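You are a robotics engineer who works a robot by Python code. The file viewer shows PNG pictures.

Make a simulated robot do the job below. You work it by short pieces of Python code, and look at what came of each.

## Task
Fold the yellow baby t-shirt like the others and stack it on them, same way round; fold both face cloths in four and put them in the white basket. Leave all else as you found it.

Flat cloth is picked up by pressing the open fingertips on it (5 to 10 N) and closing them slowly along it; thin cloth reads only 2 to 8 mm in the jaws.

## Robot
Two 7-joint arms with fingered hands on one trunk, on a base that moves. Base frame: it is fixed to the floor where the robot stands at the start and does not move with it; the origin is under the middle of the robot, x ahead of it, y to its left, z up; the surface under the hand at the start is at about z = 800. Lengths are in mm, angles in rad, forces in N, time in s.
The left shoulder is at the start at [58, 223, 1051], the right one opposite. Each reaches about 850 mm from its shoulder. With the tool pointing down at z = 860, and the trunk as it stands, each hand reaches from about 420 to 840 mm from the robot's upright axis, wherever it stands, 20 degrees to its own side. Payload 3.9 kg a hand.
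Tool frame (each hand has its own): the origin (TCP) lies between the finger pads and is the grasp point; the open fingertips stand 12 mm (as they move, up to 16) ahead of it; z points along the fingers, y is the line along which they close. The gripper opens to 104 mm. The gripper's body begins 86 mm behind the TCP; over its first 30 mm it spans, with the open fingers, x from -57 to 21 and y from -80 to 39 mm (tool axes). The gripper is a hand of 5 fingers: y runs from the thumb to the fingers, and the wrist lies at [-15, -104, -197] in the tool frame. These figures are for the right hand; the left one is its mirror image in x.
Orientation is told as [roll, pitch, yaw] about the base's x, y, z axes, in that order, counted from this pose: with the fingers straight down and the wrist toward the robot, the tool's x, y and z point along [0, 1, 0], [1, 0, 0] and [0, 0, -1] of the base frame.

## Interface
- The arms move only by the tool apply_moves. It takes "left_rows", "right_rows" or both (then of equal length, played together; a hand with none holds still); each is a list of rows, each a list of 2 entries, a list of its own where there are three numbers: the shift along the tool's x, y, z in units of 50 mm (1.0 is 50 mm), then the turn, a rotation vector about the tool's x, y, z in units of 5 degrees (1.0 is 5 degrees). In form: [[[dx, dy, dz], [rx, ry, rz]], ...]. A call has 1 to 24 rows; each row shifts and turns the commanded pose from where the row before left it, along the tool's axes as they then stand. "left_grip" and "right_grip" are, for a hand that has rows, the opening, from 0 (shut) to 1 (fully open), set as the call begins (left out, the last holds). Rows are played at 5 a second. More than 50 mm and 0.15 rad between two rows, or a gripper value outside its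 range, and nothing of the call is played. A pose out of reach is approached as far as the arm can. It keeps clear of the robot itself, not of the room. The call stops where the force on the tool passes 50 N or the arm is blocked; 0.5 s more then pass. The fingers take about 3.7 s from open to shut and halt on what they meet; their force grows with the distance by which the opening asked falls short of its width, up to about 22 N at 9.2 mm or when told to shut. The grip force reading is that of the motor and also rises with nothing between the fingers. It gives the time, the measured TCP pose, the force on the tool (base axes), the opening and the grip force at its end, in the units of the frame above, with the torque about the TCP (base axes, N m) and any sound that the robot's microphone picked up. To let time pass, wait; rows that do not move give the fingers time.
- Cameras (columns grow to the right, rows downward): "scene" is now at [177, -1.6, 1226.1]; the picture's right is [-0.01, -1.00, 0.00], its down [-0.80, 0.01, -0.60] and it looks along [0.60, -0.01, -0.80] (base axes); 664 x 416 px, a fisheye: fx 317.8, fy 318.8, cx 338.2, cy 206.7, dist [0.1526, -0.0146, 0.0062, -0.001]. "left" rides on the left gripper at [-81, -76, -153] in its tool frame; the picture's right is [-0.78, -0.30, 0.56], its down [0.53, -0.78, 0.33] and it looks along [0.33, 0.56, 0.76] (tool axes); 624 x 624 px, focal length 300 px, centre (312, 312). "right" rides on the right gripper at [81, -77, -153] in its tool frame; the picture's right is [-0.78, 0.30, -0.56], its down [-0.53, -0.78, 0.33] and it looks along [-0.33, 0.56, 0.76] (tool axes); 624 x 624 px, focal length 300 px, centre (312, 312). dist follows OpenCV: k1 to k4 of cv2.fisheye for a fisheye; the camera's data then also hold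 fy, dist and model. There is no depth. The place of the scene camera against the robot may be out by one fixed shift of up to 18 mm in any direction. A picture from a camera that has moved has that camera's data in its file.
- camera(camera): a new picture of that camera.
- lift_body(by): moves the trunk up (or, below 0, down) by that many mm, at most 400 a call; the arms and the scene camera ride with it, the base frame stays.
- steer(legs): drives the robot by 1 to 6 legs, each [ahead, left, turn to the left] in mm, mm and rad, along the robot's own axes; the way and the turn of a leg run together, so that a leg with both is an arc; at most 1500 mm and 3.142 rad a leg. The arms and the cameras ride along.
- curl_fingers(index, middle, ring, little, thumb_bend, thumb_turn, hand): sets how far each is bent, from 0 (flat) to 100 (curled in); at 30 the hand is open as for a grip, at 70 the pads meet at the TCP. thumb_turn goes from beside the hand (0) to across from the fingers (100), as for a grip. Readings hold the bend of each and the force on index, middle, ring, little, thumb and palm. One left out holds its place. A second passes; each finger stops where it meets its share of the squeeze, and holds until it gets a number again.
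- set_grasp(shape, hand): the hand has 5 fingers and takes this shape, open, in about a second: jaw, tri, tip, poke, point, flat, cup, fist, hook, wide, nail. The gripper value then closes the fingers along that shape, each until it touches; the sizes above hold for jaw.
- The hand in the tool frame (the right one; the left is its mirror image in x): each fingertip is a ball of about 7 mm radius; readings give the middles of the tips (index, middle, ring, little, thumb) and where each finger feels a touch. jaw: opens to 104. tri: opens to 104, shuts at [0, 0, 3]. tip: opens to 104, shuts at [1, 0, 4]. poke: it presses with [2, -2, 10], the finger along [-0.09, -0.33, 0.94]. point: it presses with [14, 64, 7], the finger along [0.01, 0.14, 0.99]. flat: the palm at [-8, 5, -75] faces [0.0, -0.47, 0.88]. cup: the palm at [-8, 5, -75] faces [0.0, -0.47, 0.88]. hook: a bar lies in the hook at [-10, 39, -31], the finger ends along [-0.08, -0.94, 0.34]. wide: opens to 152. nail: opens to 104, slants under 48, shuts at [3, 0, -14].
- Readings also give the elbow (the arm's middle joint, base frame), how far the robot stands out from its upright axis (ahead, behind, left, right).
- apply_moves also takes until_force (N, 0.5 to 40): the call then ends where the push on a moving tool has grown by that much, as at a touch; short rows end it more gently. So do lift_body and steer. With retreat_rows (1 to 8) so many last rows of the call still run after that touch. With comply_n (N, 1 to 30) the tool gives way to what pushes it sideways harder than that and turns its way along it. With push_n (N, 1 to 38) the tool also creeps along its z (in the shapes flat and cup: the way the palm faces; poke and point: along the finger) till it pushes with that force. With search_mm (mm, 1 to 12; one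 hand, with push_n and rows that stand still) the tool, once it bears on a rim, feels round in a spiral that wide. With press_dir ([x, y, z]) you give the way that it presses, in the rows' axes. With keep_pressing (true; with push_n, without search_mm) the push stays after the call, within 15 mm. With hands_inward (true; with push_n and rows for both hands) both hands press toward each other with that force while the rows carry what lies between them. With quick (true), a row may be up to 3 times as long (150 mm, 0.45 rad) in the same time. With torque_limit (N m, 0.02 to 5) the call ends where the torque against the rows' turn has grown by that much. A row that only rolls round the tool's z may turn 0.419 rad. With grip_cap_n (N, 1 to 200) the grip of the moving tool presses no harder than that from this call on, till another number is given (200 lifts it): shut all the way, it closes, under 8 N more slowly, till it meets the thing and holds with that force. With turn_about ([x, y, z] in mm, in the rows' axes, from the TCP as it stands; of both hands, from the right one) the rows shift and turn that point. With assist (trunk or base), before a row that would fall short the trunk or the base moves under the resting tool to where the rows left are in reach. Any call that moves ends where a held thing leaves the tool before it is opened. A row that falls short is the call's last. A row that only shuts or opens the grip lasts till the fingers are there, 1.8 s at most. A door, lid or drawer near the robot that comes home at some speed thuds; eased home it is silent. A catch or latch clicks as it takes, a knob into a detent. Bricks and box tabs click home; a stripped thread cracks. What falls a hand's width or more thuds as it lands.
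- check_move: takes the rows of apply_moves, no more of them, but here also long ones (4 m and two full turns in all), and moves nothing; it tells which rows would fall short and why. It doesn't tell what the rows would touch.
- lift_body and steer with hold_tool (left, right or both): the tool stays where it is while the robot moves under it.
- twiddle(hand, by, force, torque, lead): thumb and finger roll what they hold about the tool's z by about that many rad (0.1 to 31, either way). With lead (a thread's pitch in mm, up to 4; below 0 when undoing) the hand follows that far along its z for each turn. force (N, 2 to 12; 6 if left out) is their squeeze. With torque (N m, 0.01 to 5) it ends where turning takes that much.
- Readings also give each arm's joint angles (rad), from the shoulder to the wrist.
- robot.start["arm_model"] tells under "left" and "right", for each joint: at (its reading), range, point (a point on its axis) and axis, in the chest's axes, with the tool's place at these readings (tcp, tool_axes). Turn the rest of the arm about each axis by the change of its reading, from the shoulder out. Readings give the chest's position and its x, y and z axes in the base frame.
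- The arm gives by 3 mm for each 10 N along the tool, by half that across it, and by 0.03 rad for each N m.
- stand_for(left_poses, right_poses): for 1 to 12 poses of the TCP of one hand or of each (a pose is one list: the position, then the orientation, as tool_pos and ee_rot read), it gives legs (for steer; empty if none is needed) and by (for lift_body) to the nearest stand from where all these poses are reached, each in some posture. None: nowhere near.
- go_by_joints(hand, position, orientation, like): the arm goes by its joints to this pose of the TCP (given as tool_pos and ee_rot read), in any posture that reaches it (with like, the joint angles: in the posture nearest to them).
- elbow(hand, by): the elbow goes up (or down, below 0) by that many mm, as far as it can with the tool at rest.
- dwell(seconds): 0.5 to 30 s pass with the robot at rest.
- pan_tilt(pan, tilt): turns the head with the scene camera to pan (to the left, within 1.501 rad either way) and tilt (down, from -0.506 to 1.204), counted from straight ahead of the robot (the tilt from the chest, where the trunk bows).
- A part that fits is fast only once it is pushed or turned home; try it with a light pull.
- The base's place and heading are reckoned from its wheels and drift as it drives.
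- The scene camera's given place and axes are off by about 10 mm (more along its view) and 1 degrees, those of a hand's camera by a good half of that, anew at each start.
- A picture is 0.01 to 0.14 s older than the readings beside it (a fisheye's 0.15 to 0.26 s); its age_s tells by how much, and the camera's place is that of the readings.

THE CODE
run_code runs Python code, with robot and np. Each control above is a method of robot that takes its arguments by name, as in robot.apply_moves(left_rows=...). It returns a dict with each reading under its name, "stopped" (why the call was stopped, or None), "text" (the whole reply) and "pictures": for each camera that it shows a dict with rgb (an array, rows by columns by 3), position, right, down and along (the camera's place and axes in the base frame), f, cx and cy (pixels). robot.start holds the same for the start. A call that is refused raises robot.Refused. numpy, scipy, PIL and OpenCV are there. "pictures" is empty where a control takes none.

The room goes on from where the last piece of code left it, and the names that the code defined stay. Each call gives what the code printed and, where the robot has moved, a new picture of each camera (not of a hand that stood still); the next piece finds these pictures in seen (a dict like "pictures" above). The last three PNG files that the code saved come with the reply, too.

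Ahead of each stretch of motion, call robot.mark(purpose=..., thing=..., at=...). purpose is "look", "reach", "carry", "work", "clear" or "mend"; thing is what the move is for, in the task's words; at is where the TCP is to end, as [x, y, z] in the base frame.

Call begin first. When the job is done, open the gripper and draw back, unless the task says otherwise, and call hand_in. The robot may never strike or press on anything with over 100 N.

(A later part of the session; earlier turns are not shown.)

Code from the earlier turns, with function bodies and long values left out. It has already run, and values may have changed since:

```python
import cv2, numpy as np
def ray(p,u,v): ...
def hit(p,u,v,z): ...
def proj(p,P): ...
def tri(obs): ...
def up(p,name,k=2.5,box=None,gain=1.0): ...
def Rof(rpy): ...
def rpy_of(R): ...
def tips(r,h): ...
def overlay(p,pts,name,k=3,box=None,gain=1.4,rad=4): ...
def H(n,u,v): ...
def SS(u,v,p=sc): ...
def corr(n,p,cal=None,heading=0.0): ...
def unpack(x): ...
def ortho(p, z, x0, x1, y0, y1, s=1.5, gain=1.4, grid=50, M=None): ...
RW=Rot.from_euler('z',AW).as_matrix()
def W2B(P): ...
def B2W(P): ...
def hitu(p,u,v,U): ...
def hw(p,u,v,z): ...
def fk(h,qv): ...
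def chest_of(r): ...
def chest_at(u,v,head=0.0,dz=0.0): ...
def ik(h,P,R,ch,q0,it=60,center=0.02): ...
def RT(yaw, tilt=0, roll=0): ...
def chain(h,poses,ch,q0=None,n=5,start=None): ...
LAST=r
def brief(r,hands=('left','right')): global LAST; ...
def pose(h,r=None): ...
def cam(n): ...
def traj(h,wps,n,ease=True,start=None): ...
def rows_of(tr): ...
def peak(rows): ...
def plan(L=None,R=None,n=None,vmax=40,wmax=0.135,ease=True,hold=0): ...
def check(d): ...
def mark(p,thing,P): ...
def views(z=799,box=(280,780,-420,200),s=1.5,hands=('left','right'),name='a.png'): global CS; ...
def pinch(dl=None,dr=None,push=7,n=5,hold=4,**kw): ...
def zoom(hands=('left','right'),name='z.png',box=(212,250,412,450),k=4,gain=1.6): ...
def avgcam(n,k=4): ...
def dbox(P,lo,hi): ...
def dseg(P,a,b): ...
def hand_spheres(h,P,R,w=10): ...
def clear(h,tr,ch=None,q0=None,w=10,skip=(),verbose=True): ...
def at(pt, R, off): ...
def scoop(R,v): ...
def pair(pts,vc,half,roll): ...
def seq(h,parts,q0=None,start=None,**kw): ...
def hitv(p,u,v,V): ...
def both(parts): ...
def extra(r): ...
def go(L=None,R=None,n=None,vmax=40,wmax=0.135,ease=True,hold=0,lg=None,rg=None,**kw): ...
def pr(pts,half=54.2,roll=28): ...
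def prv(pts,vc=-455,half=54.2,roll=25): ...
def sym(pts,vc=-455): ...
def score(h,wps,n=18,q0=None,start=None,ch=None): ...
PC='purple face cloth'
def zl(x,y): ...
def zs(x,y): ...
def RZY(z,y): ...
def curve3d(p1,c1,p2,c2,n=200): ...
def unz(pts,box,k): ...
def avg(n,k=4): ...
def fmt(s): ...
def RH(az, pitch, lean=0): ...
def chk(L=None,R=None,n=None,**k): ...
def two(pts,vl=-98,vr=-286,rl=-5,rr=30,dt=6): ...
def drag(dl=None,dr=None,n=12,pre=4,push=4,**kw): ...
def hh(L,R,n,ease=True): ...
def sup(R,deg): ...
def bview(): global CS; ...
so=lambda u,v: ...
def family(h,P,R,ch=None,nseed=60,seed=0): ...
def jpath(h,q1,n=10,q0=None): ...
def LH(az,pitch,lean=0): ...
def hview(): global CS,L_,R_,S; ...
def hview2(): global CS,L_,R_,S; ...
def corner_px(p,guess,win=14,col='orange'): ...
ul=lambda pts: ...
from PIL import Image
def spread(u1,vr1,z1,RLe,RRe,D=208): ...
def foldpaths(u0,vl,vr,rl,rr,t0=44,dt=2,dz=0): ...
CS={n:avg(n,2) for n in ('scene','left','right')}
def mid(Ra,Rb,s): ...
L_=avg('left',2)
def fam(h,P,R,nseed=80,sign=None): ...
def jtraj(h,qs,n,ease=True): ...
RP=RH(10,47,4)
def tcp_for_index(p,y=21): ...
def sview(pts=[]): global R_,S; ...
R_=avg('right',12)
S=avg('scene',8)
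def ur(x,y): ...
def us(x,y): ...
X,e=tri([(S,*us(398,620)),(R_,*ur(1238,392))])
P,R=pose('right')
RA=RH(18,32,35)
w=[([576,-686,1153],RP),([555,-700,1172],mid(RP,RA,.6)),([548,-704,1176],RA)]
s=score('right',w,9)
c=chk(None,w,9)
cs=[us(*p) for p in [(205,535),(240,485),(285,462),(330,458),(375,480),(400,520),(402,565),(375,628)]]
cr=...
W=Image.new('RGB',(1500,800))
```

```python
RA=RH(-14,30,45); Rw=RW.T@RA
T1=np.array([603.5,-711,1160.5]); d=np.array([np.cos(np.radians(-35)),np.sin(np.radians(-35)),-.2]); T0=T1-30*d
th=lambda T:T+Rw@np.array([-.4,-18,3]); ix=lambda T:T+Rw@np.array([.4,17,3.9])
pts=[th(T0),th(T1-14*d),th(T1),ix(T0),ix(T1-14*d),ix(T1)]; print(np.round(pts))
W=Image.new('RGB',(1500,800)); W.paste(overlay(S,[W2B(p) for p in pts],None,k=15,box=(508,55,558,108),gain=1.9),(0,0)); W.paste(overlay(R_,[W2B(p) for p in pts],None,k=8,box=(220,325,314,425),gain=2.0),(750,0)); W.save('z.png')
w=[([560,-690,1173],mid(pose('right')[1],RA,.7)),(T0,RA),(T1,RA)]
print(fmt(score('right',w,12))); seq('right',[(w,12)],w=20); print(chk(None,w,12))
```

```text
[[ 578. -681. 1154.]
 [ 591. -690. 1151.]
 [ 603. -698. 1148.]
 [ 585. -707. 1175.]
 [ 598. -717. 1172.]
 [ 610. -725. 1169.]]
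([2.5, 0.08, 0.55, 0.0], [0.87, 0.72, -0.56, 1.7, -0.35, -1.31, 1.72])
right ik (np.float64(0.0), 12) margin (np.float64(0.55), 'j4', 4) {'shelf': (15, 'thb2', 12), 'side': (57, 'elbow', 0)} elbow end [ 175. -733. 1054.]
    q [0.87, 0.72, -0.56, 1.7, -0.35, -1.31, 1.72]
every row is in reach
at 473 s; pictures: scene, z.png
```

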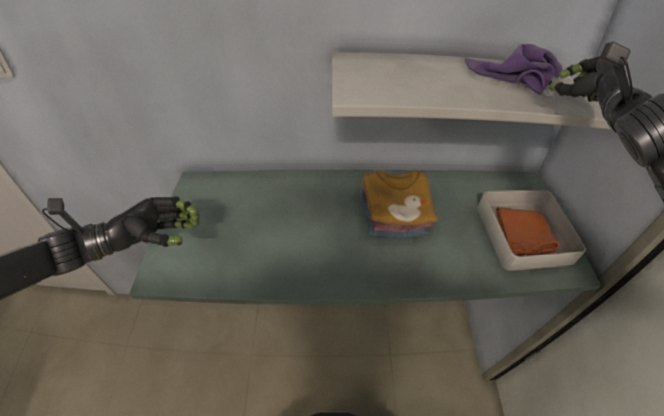

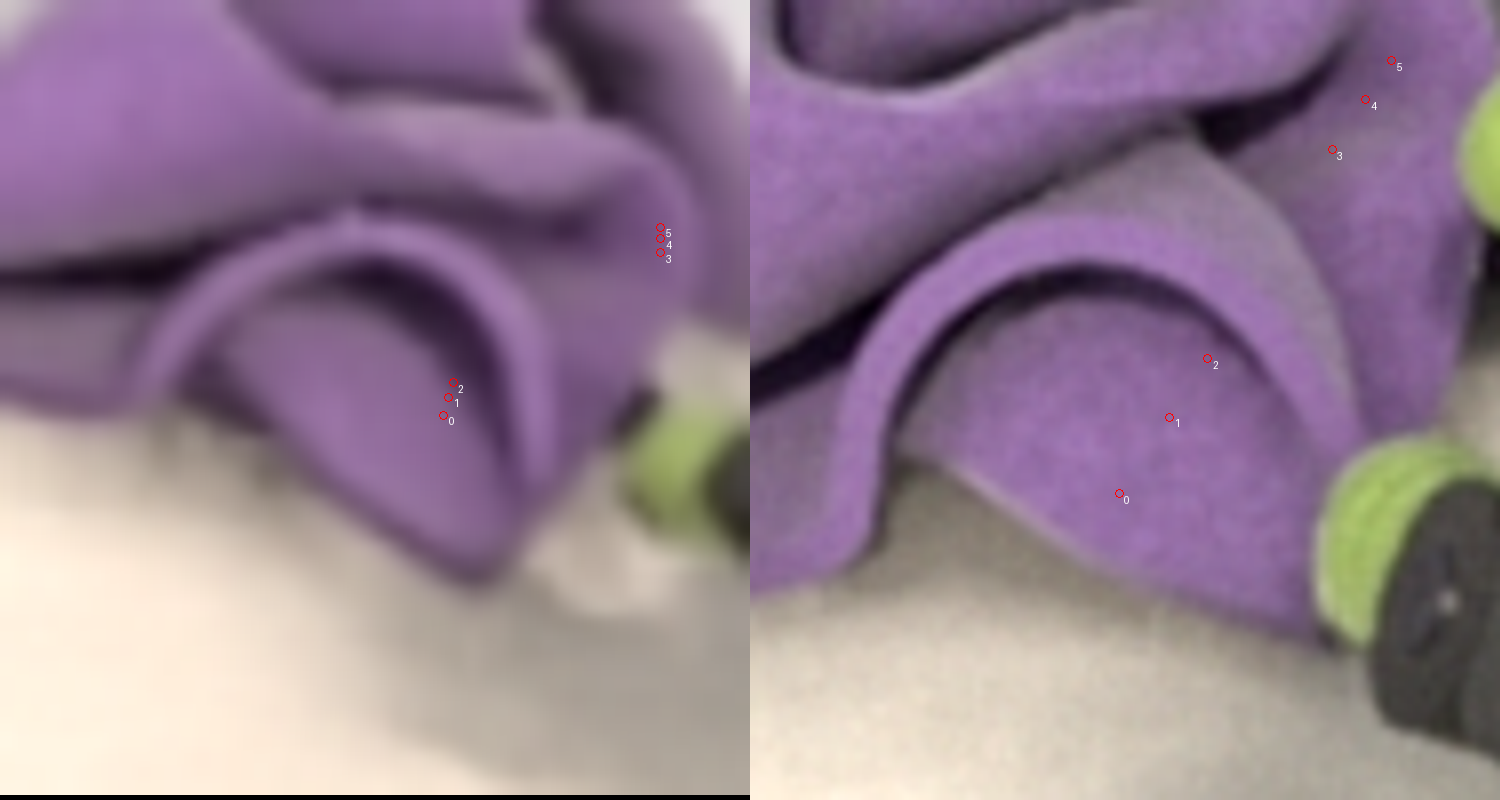

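```python
T1=np.array([607,-710,1160.]); T0=T1-33*d
w=[([560,-688,1173],mid(pose('right')[1],RA,.7)),(T0,RA),(T1,RA)]
mark('reach',PC,T1)
r=go(None,w,n=11,hold=1)
sview([])
```

```text
t 475.9 stopped: None {}
  right W [ 607.3 -709.5 1160.7] z [0.84, -0.21, -0.5] y [0.17, -0.77, 0.61] F [-1.2  0.3 -0.4] w 19.8 gf 0.1 ff [0.1, 0.0, 0.0, 0.0, 0.1, 0.0] elb [ 177. -732. 1056.] q [0.873, 0.714, -0.572, 1.696, -0.353, -1.316, 1.726]
at 476 s; pictures: scene, right, z.png
```

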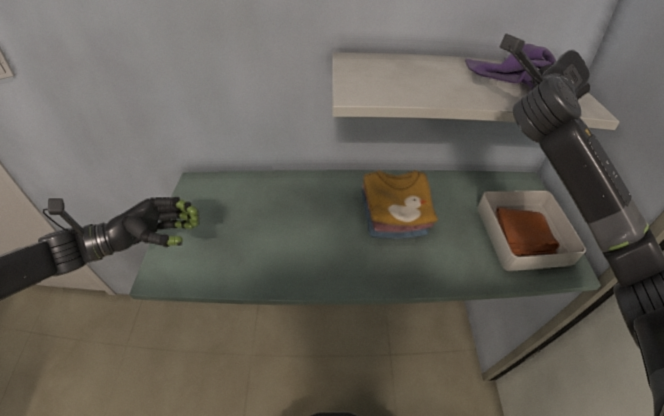

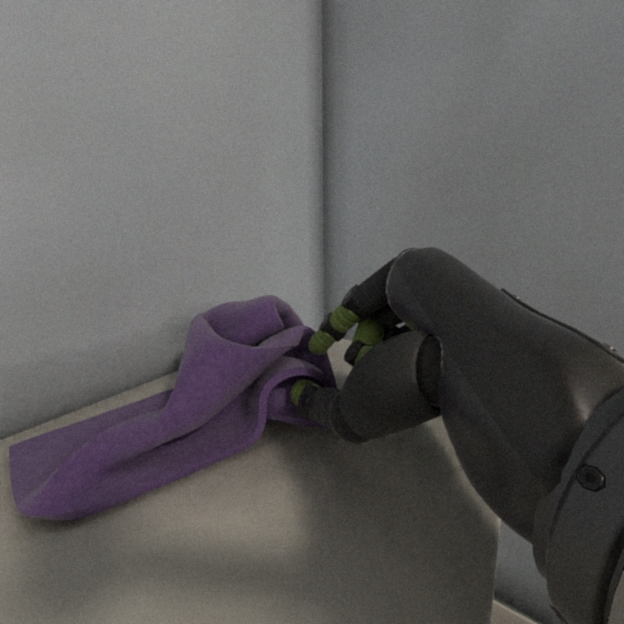

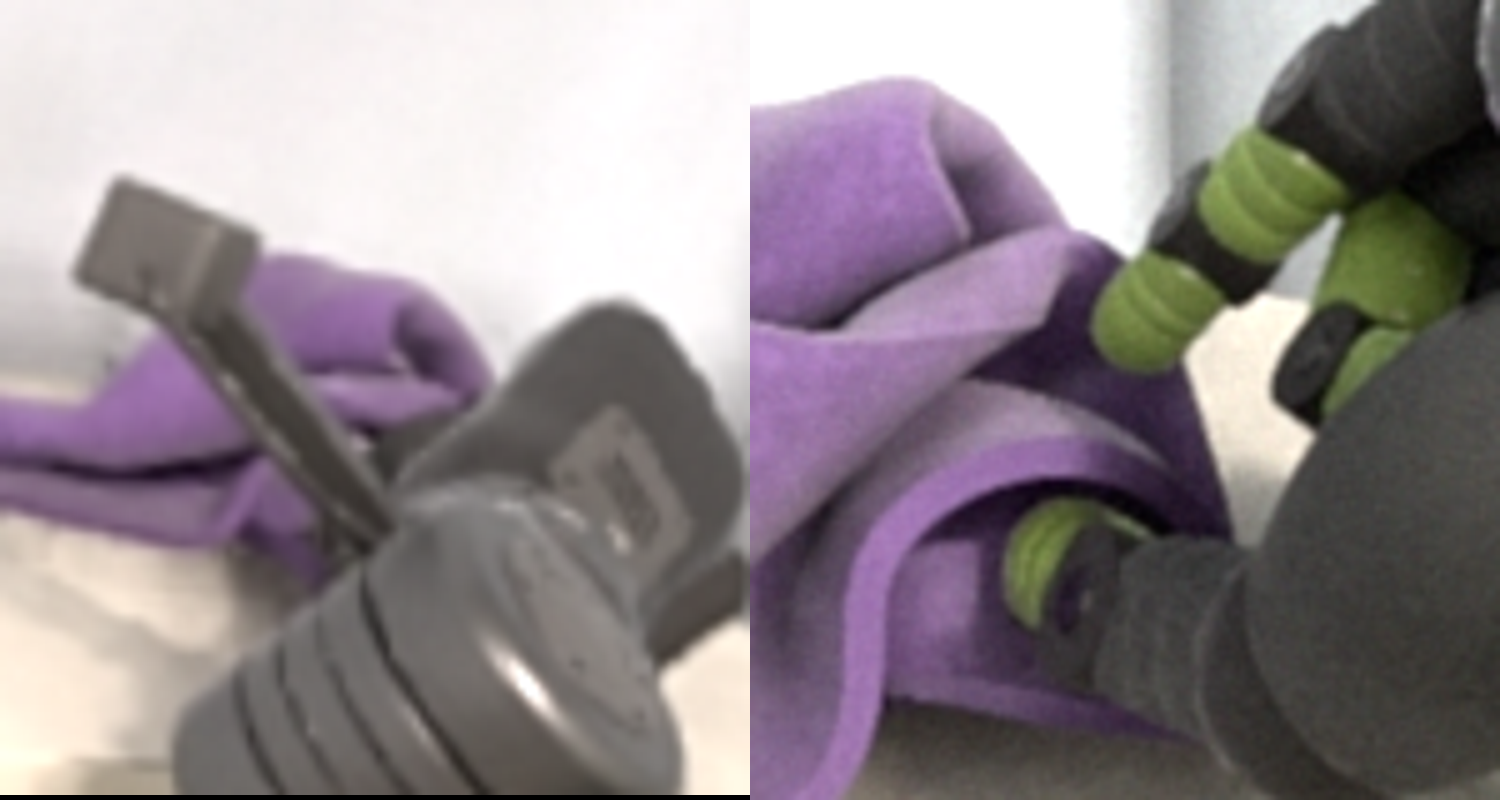

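```python
E=[(578,-697,1133),(589,-704,1145),(591,-699,1157),(598,-693,1163),(606,-683,1164),(621,-670,1149),(620,-664,1135)]
P,R=pose('right'); Rw=RW.T@R
for e in E: print(e,(Rw.T@(np.array(e)-P)).round())
R_=avg('right',12)
pts=[W2B(e) for e in E]+[W2B(P+Rw@np.array(t)) for t in ([0,0,3.5],[0,0,-10],[0,-17,3])]
overlay(R_,pts,'z.png',k=11,box=(245,335,365,440),gain=2.8)
```

```text
(578, -697, 1133) [-25. -32. -14.]
(589, -704, 1145) [-16. -17.  -9.]
(591, -699, 1157) [ -4. -13. -14.]
(598, -693, 1163) [  7. -13. -12.]
(606, -683, 1164) [ 17. -19.  -8.]
(621, -670, 1149) [ 24. -35.   9.]
(620, -664, 1135) [ 18. -49.  14.]
at 476 s; pictures: z.png
```

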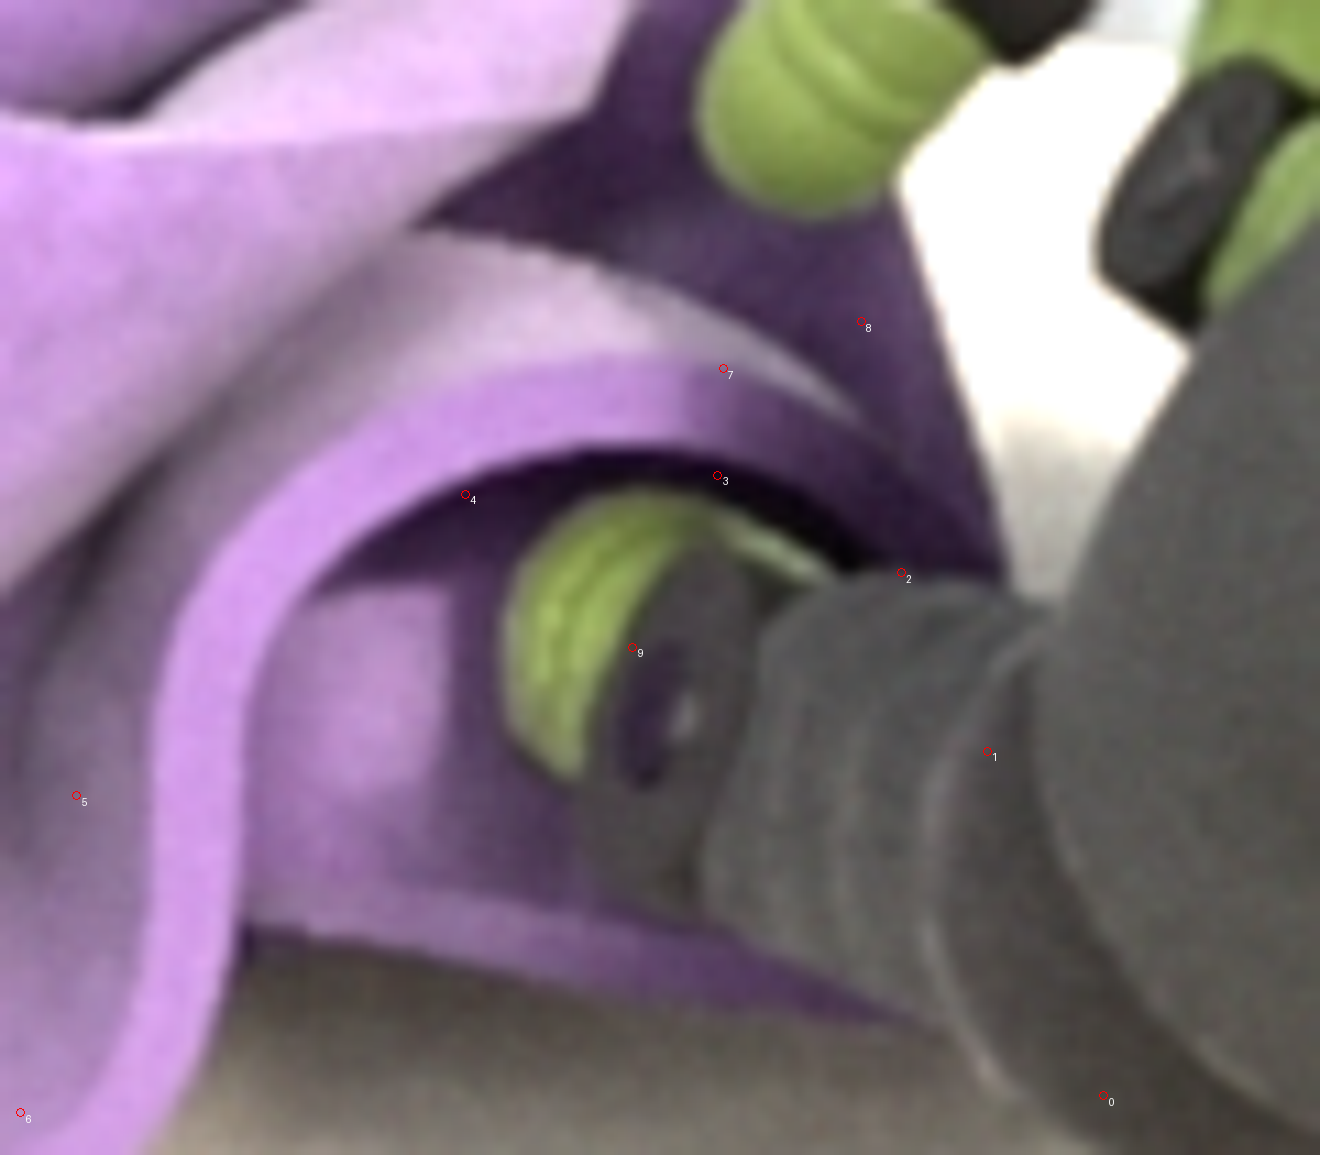

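```python
T2=P+Rw@np.array([-1,-2,6.])
r=go(None,[(T2,RA)],n=2,ease=False,hold=5,rg=0)
mark('carry',PC,[450,-300,1180])
r=go(None,[(T2+[-25,2,30],RA)],n=4)
sview([])
```

```text
t 477.8 stopped: None {}
  right W [ 610.7 -710.  1156.2] z [0.84, -0.21, -0.5] y [0.17, -0.77, 0.61] F [-0.9  0.4  0.1] w 0.0 gf 21.8 ff [0.1, 0.0, 0.0, 0.0, 0.0, 0.1] elb [ 177. -731. 1054.] q [0.871, 0.707, -0.574, 1.679, -0.361, -1.302, 1.735]
t 479.2 stopped: None {}
  right W [ 586.4 -707.5 1185.8] z [0.84, -0.2, -0.5] y [0.18, -0.77, 0.61] F [-0.8  0.4 -0.6] w 0.0 gf 22.0 ff [0.0, 0.0, 0.0, 0.0, 0.0, 0.1] elb [ 173. -740. 1061.] q [0.878, 0.744, -0.534, 1.792, -0.3, -1.377, 1.662]
at 479 s; pictures: scene, right, z.png
```

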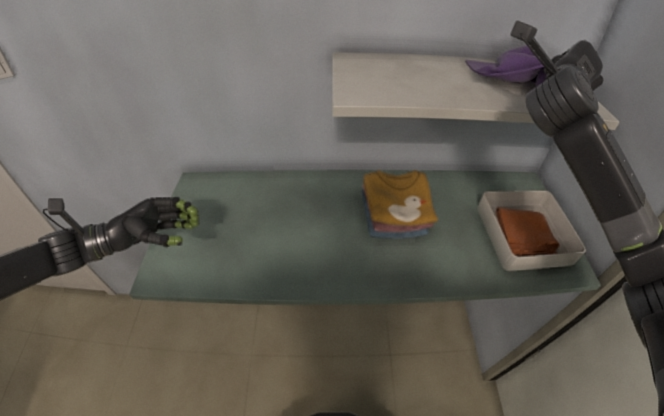

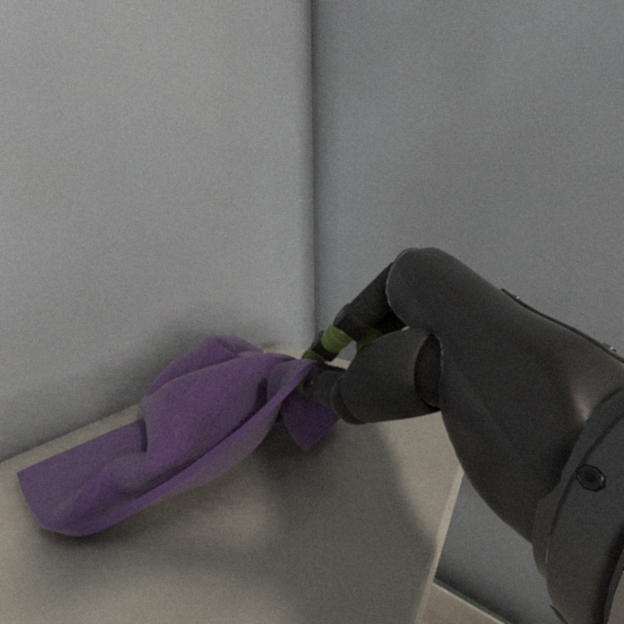

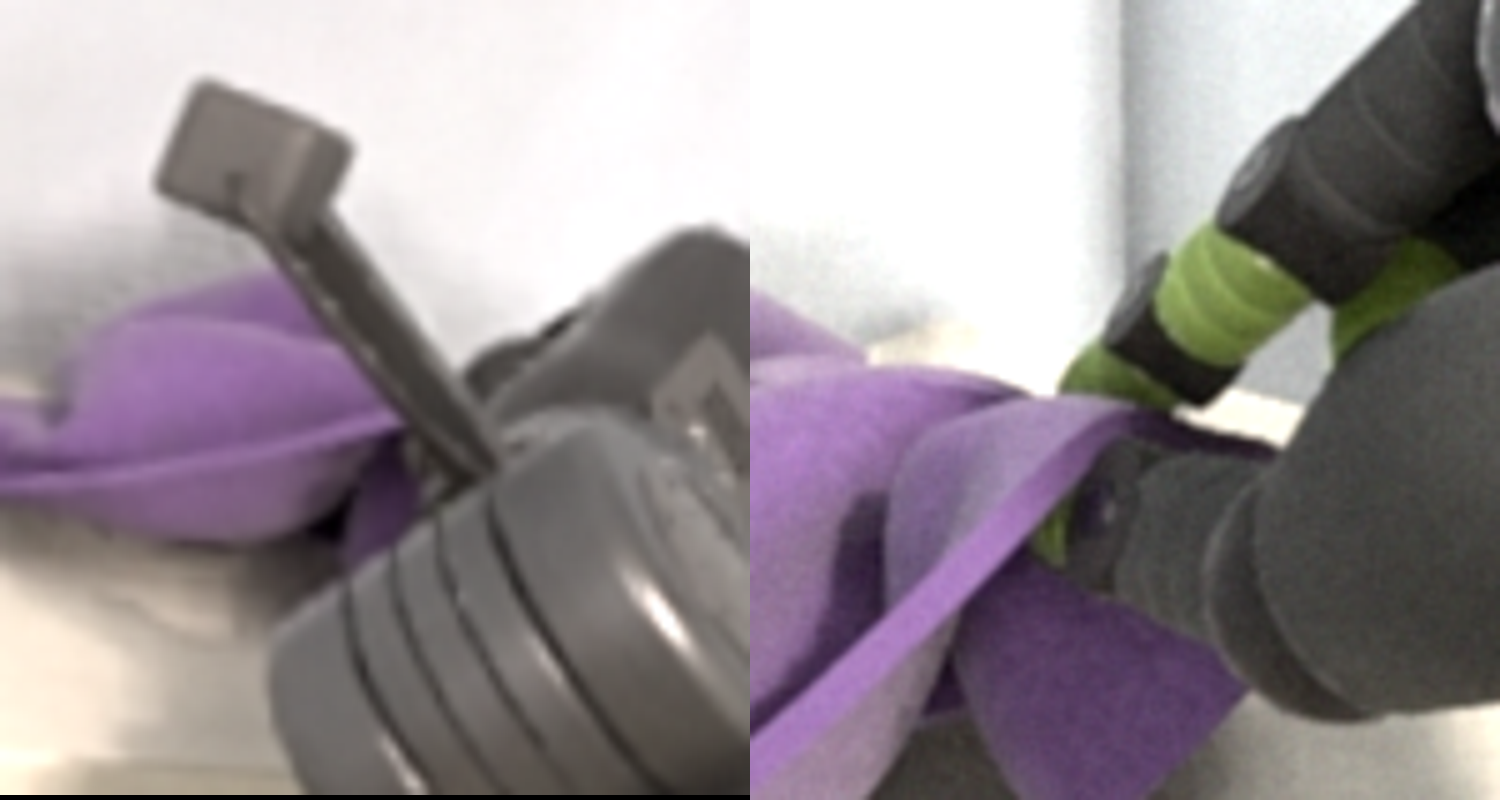

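```python
for RHg,Pg in [(RT(8,40,-16),[445,-300,1170]),(RT(15,42,-18),[440,-300,1170]),(RT(8,45,-18),[440,-290,1170])]:
    w=[([540,-690,1265],mid(RA,RHg,.2)),([470,-600,1320],mid(RA,RHg,.45)),([430,-450,1280],mid(RA,RHg,.75)),(Pg,RHg)]
    print(fmt(score('right',w,22))); seq('right',[(w,22)],w=0); print(chk(None,w,22),hh(None,w,22))
```

```text
([6.0, 0.16, 0.0, 0.0], [1.75, 0.25, -1.58, 2.07, 0.38, -1.89, 1.47])
right ik (np.float64(0.0), 22) margin (np.float64(0.0), 'j6', 13) {'shelf': (45, 'thb2', 0)} elbow end [ 291. -587. 1262.]
    q [1.75, 0.25, -1.58, 2.07, 0.38, -1.89, 1.47]
every row is in reach (267, 'tcp', 'cam', 22)
([5.0, 0.08, 0.05, 0.0], [1.44, 0.27, -1.32, 2.15, 0.09, -1.87, 1.12])
right ik (np.float64(0.0), 22) margin (np.float64(0.05), 'j6', 16) {'shelf': (45, 'thb2', 0)} elbow end [ 291. -595. 1168.]
    q [1.44, 0.27, -1.32, 2.15, 0.09, -1.87, 1.12]
every row is in reach (274, 'tcp', 'cam', 22)
([6.6, 0.23, 0.0, 0.1], [1.87, 0.17, -1.74, 2.07, 0.41, -1.92, 1.64])
right ik (np.float64(0.1), 13) margin (np.float64(0.0), 'j6', 13) {'shelf': (45, 'thb2', 0)} elbow end [ 287. -562. 1299.]
    q [1.87, 0.17, -1.74, 2.07, 0.41, -1.92, 1.64]
every row is in reach (250, 'tcp', 'cam', 22)
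at 479 s; pictures: scene
```

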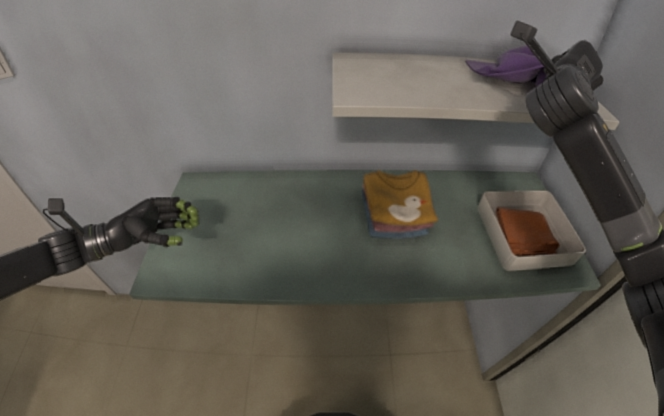

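```python
RHg=RT(18,42,-14); Pg=[445,-295,1172]
w=[([540,-690,1260],RT(-15,62,-22)),([470,-600,1305],RT(2,64,-12)),([440,-450,1265],RT(14,54,-10)),(Pg,RHg)]
s=score('right',w,22); print(fmt(s)); seq('right',[(w,22)],w=0); c=chk(None,w,22); print(c)
assert c.startswith('every') and s[2]>.1
r=go(None,w,n=22,hold=2)
hview2()
```

```text
([5.7, 0.12, 0.1, 0.0], [1.27, 0.28, -1.14, 2.17, 0.03, -1.75, 0.96])
right ik (np.float64(0.0), 22) margin (np.float64(0.1), 'j4', 15) {'shelf': (45, 'thb2', 0)} elbow end [ 280. -599. 1118.]
    q [1.27, 0.28, -1.14, 2.17, 0.03, -1.75, 0.96]
every row is in reach
Traceback (most recent call last):
  File "code213", line 4, in <module>
    assert c.startswith('every') and s[2]>.1
           ^^^^^^^^^^^^^^^^^^^^^^^^^^^^^^^^^
AssertionError
at 479 s; pictures: scene
```

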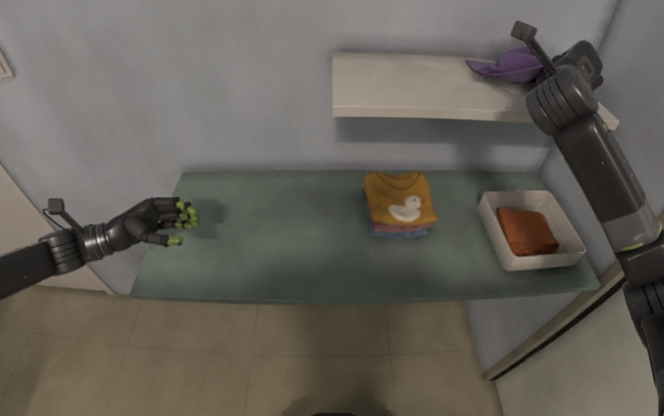

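```python
w=[([545,-690,1260],RT(-15,62,-22)),([482,-600,1305],RT(4,62,-12)),([455,-450,1265],RT(16,52,-10)),(Pg,RHg)]
s=score('right',w,22); print(fmt(s)); c=chk(None,w,22); print(c)
assert c.startswith('every') and s[2]>.1
r=go(None,w,n=22,hold=2)
hview2()
```

```text
([5.8, 0.14, 0.17, 0.0], [1.28, 0.29, -1.15, 2.17, 0.04, -1.75, 0.97])
every row is in reach
t 484.4 stopped: None {}
  right W [ 445.9 -294.2 1174.1] z [0.69, -0.03, -0.72] y [0.71, 0.23, 0.67] F [-0.8 -0.  -0.4] w 0.0 gf 22.1 ff [0.0, 0.0, 0.0, 0.1, 0.0, 0.0] elb [ 282. -601. 1125.] q [1.292, 0.284, -1.145, 2.166, 0.054, -1.754, 0.976]
at 485 s; pictures: scene, right, z.png
```

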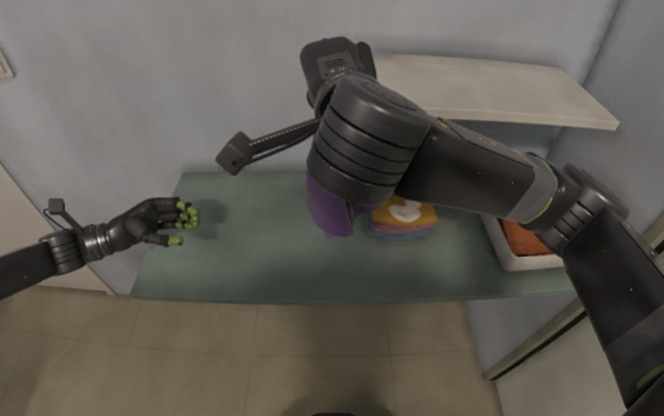

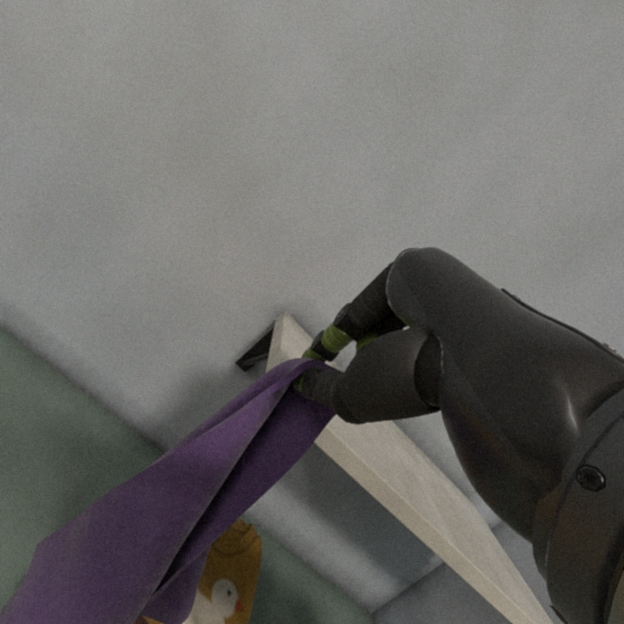

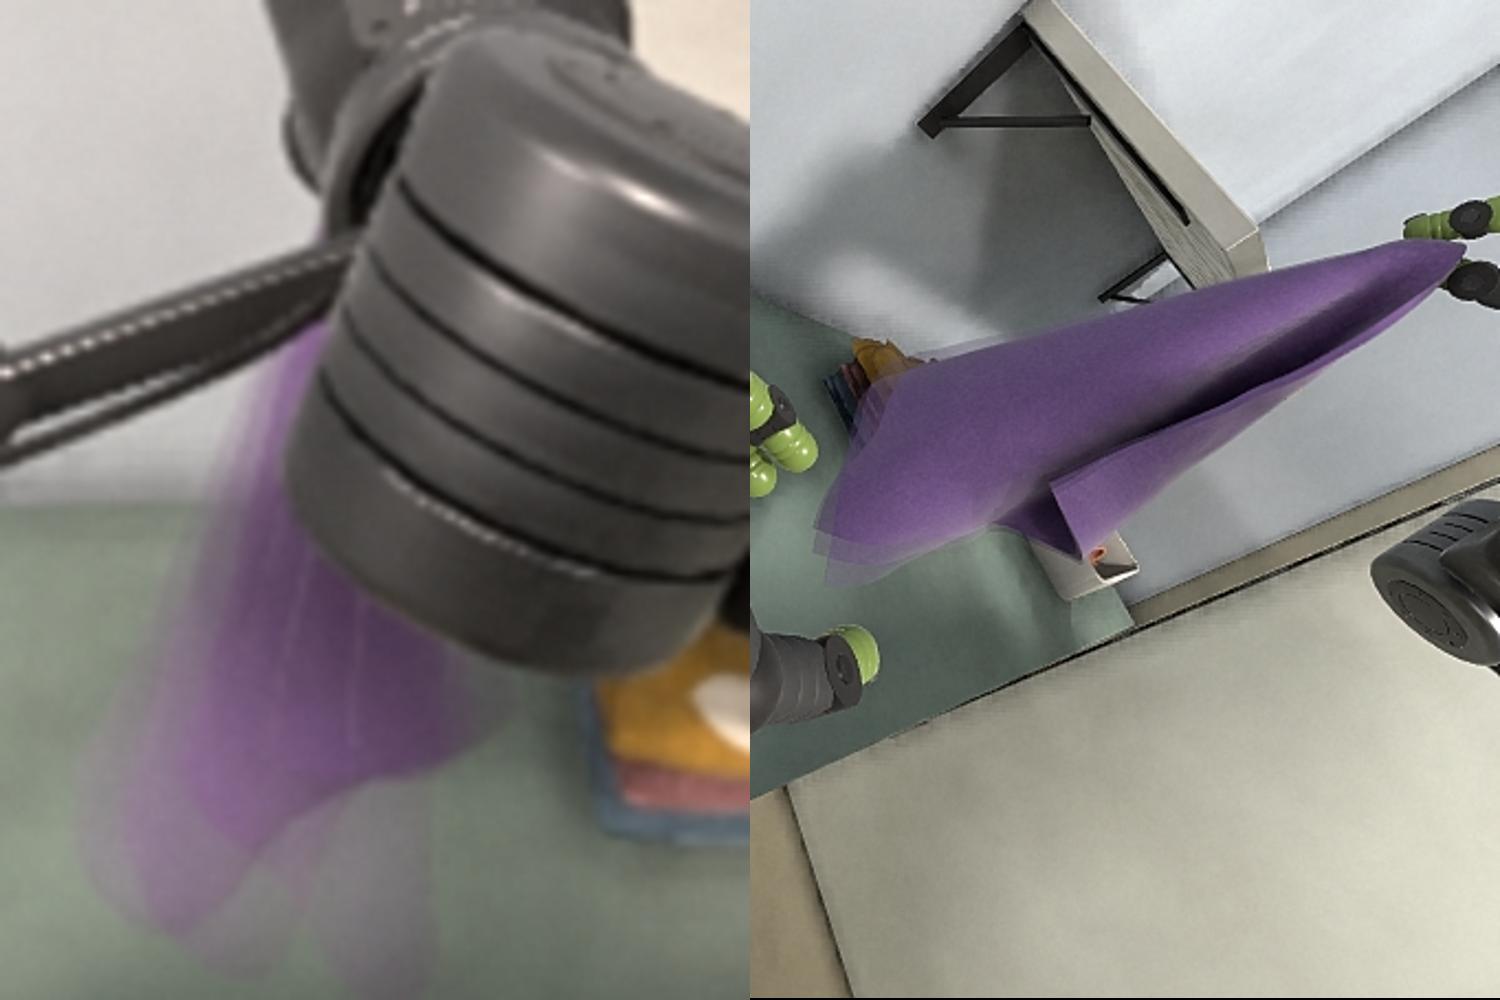

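```python
r=brief(robot.dwell(seconds=4),[])
hview2()
```

```text
t 492.6 stopped: None {}
at 493 s; pictures: scene, z.png
```

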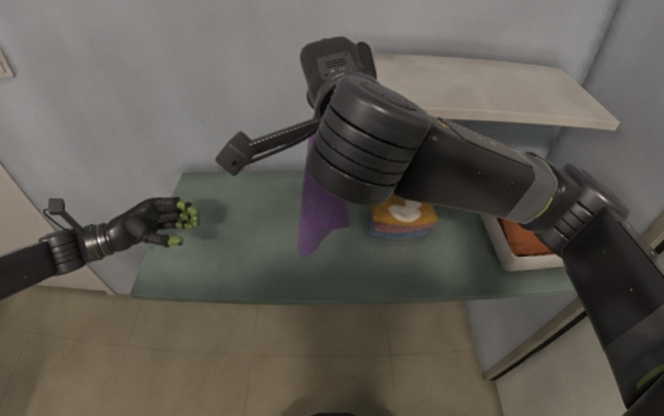

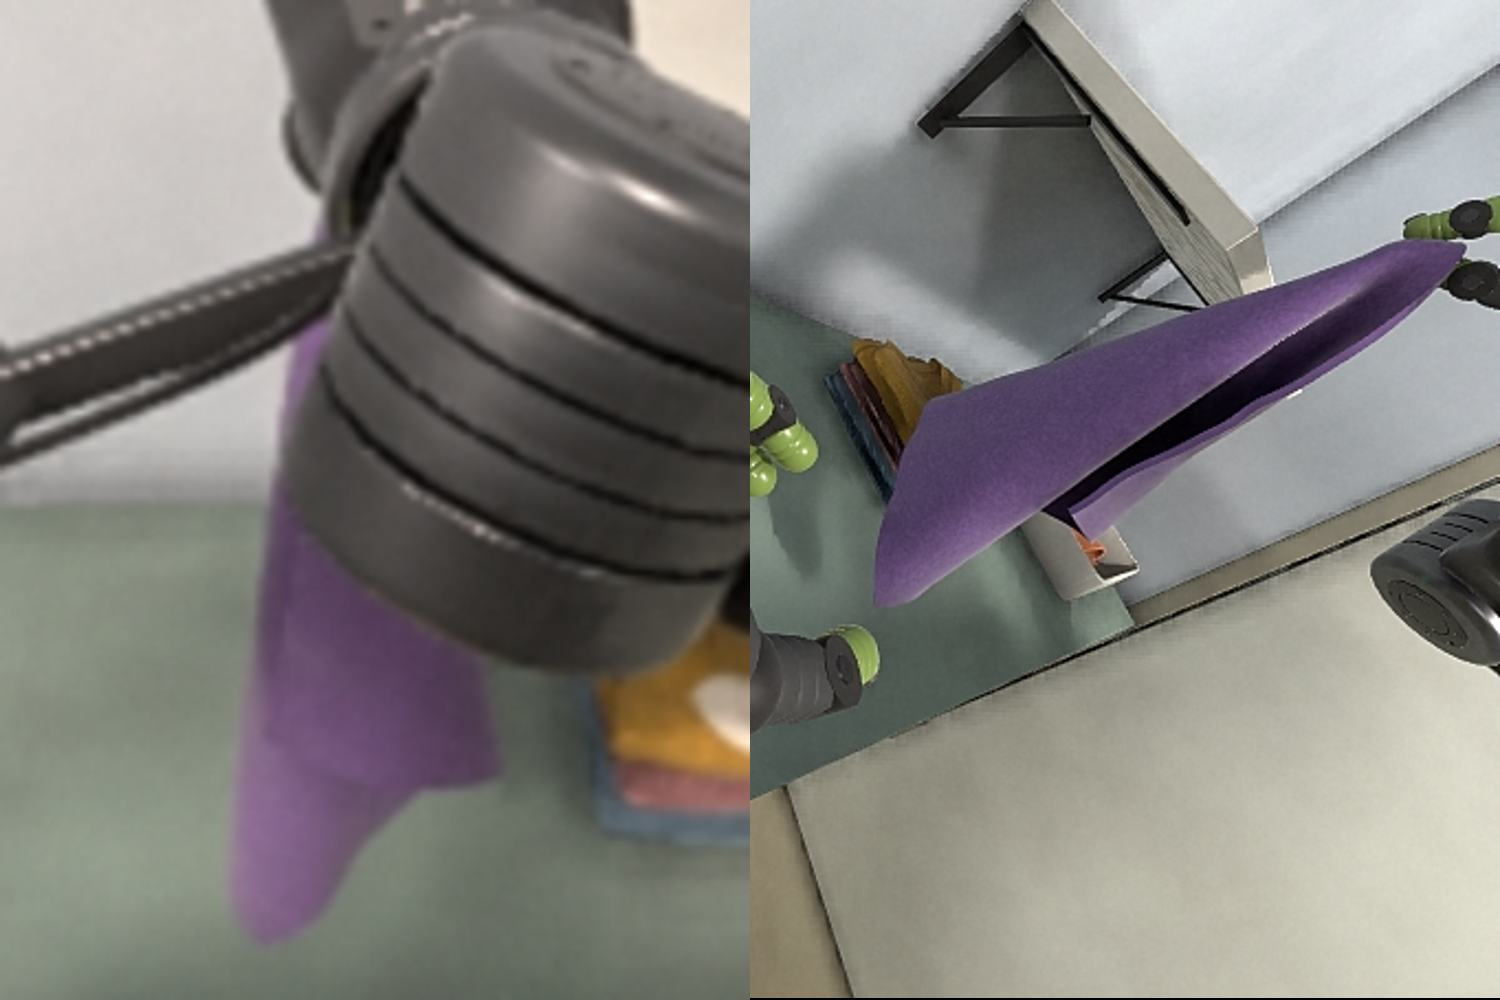

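```python
hview2()
def us(x,y): return (250+x/5-.5,70+y/5-.5)
def ul(x,y): return (283+(x-750)/2.2-.5,120+y/2.2-.5)
for nm,a,b in [('B',(268,738),(1070,512)),('diag',(262,943),(877,605)),('bottom turn',(385,787),(1088,540))]:
    X,e=tri([(S,*us(*a)),(L_,*ul(*b))]); print(nm,B2W(X),np.round(e,1))
print(B2W(L_['position']))
W=Image.new('RGB',(1500,1400)); W.paste(overlay(S,[],None,k=8,box=(280,165,373,265),gain=2.2),(0,0)); W.paste(overlay(L_,[],None,k=5,box=(370,250,520,410),gain=2.0),(750,0)); W.paste(overlay(R_,[],None,k=2,box=(0,324,400,624),gain=2.2),(0,800)); W.save('a.png')
```

```text
B [ 411.8 -250.1  974. ] [1.1 1.1]
diag [ 414.6 -238.5  847.1] [2. 2.]
bottom turn [ 399.7 -290.   963.9] [2.1 2.1]
[ 348.3  110.  1067.9]
at 495 s; pictures: z.png, a.png
```

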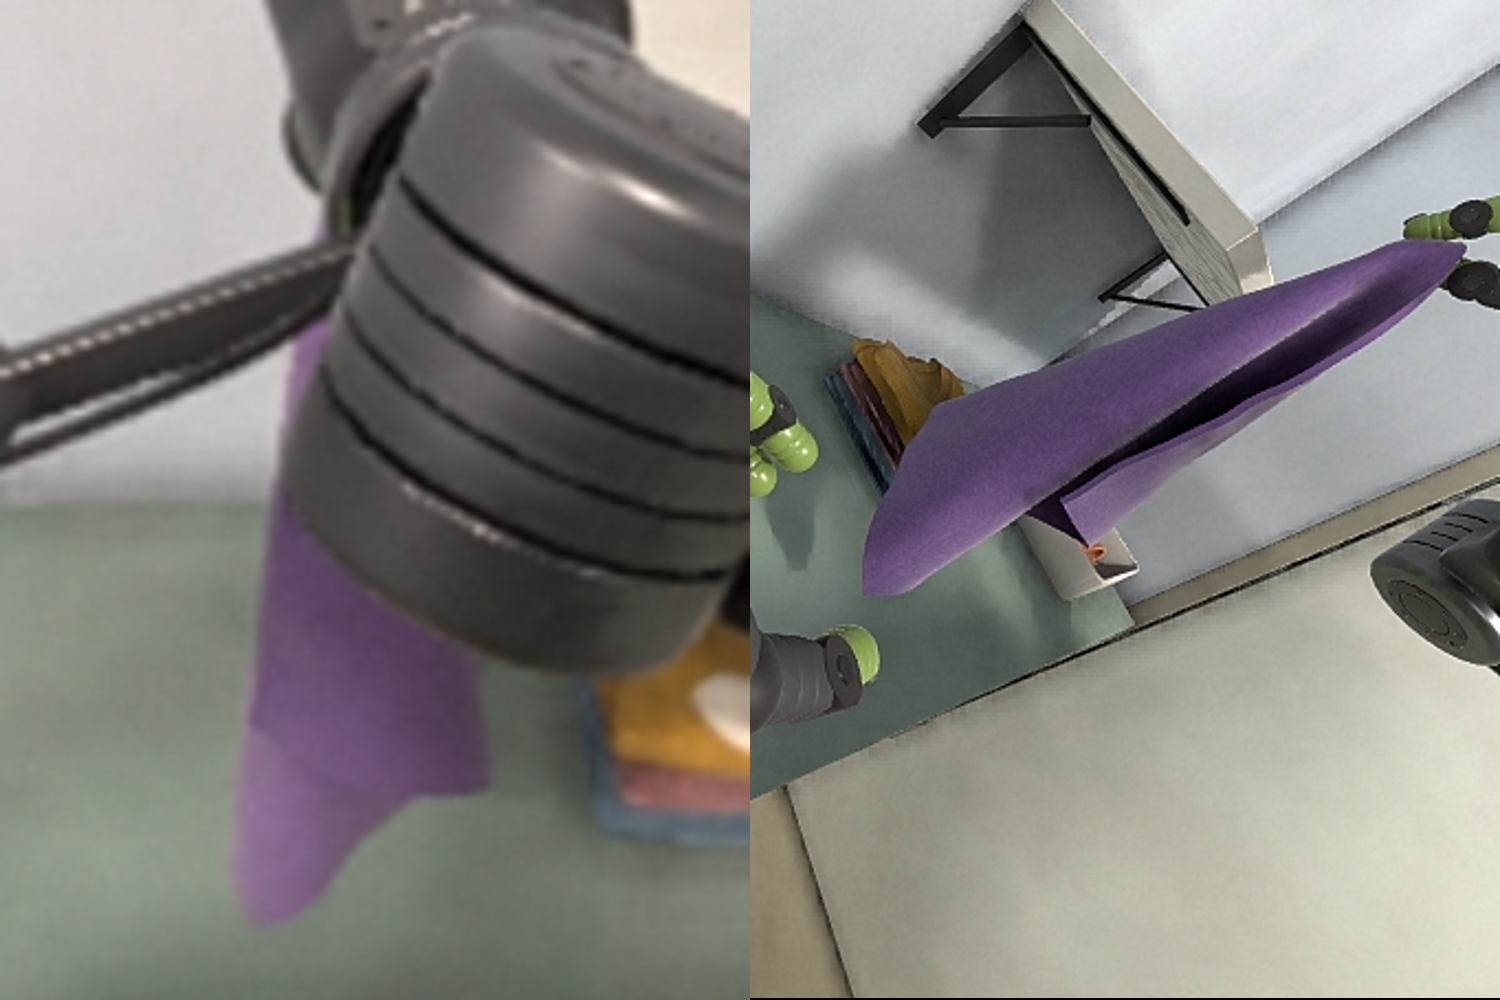

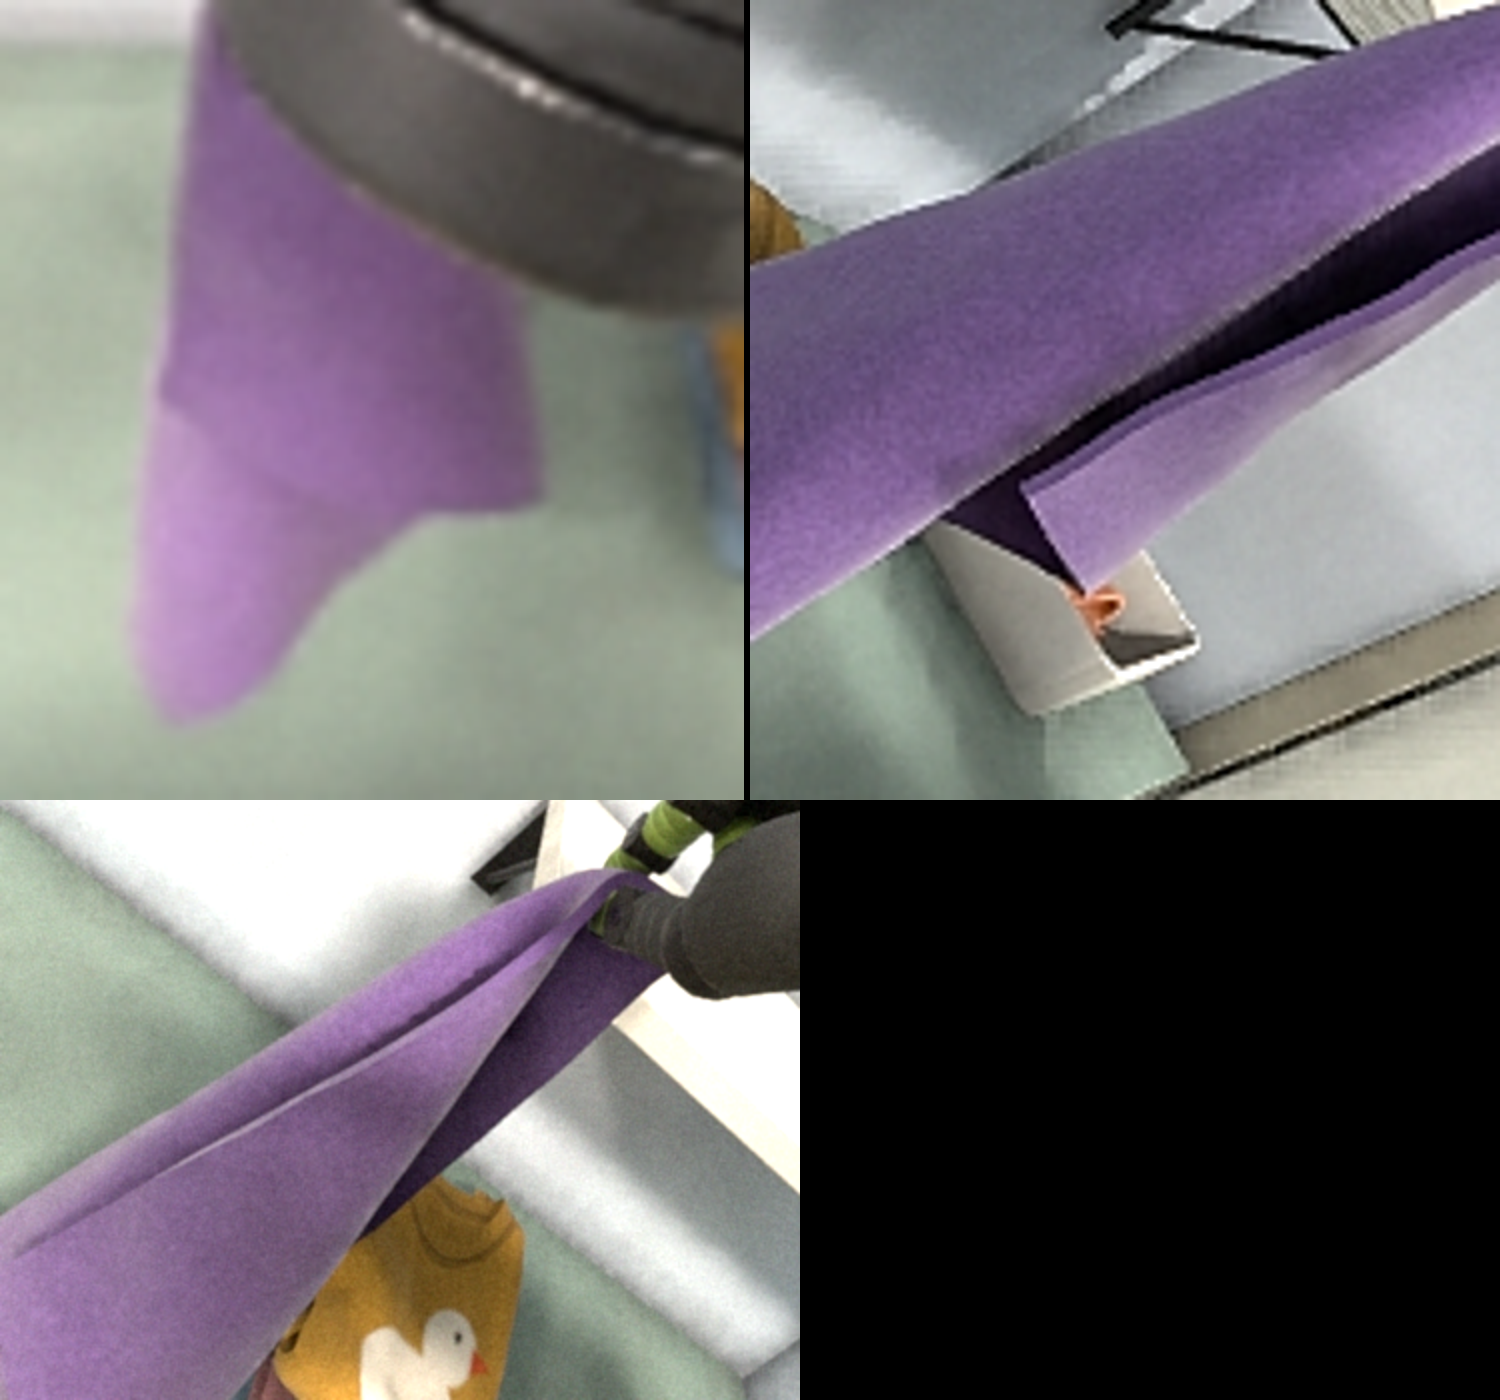

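```python
RLB=LH(-97,5,-4)
w=[([411,-203,991],RLB)]
s=score('left',w,7); print(fmt(s)); c=chk(w,None,7); print(c,hh(w,None,7))
assert c.startswith('every')
mark('reach',PC,[409,-270,991])
r=go(w,None,n=7,hold=2,lg=28)
r=brief(robot.dwell(seconds=2),[])
def lview(pts=[]):
    global CS,S,L_,R_
    CS={n:avg(n,2) for n in ('scene','left')}; S,L_=CS['scene'],CS['left']
    W=Image.new('RGB',(1500,900)); W.paste(overlay(S,[W2B(p) for p in pts],None,k=8,box=(265,160,358,272),gain=2.0),(0,0)); W.paste(overlay(L_,[W2B(p) for p in pts],None,k=3.75,box=(260,240,460,480),gain=2.0),(750,0)); W.save('z.png')
lview()
```

```text
([1.3, 0.08, 0.53, 0.0], [0.95, 1.05, -1.43, 1.81, 0.28, 0.32, 2.4])
every row is in reach (148, 'tcp', 'tcp', 7)
t 498.2 stopped: None {}
  left W [ 410.4 -203.6  991.7] z [-0.12, -0.99, -0.08] y [0.99, -0.12, -0.07] F [-0.1 -0.3 -1. ] w 28.8 gf 0.0 ff [0.0, 0.1, 0.0, 0.0, 0.0, 0.1] elb [ 119.  196. 1104.] q [0.934, 1.056, -1.412, 1.815, 0.278, 0.318, 2.4]
t 500.2 stopped: None {}
at 501 s; pictures: scene, left, z.png
```

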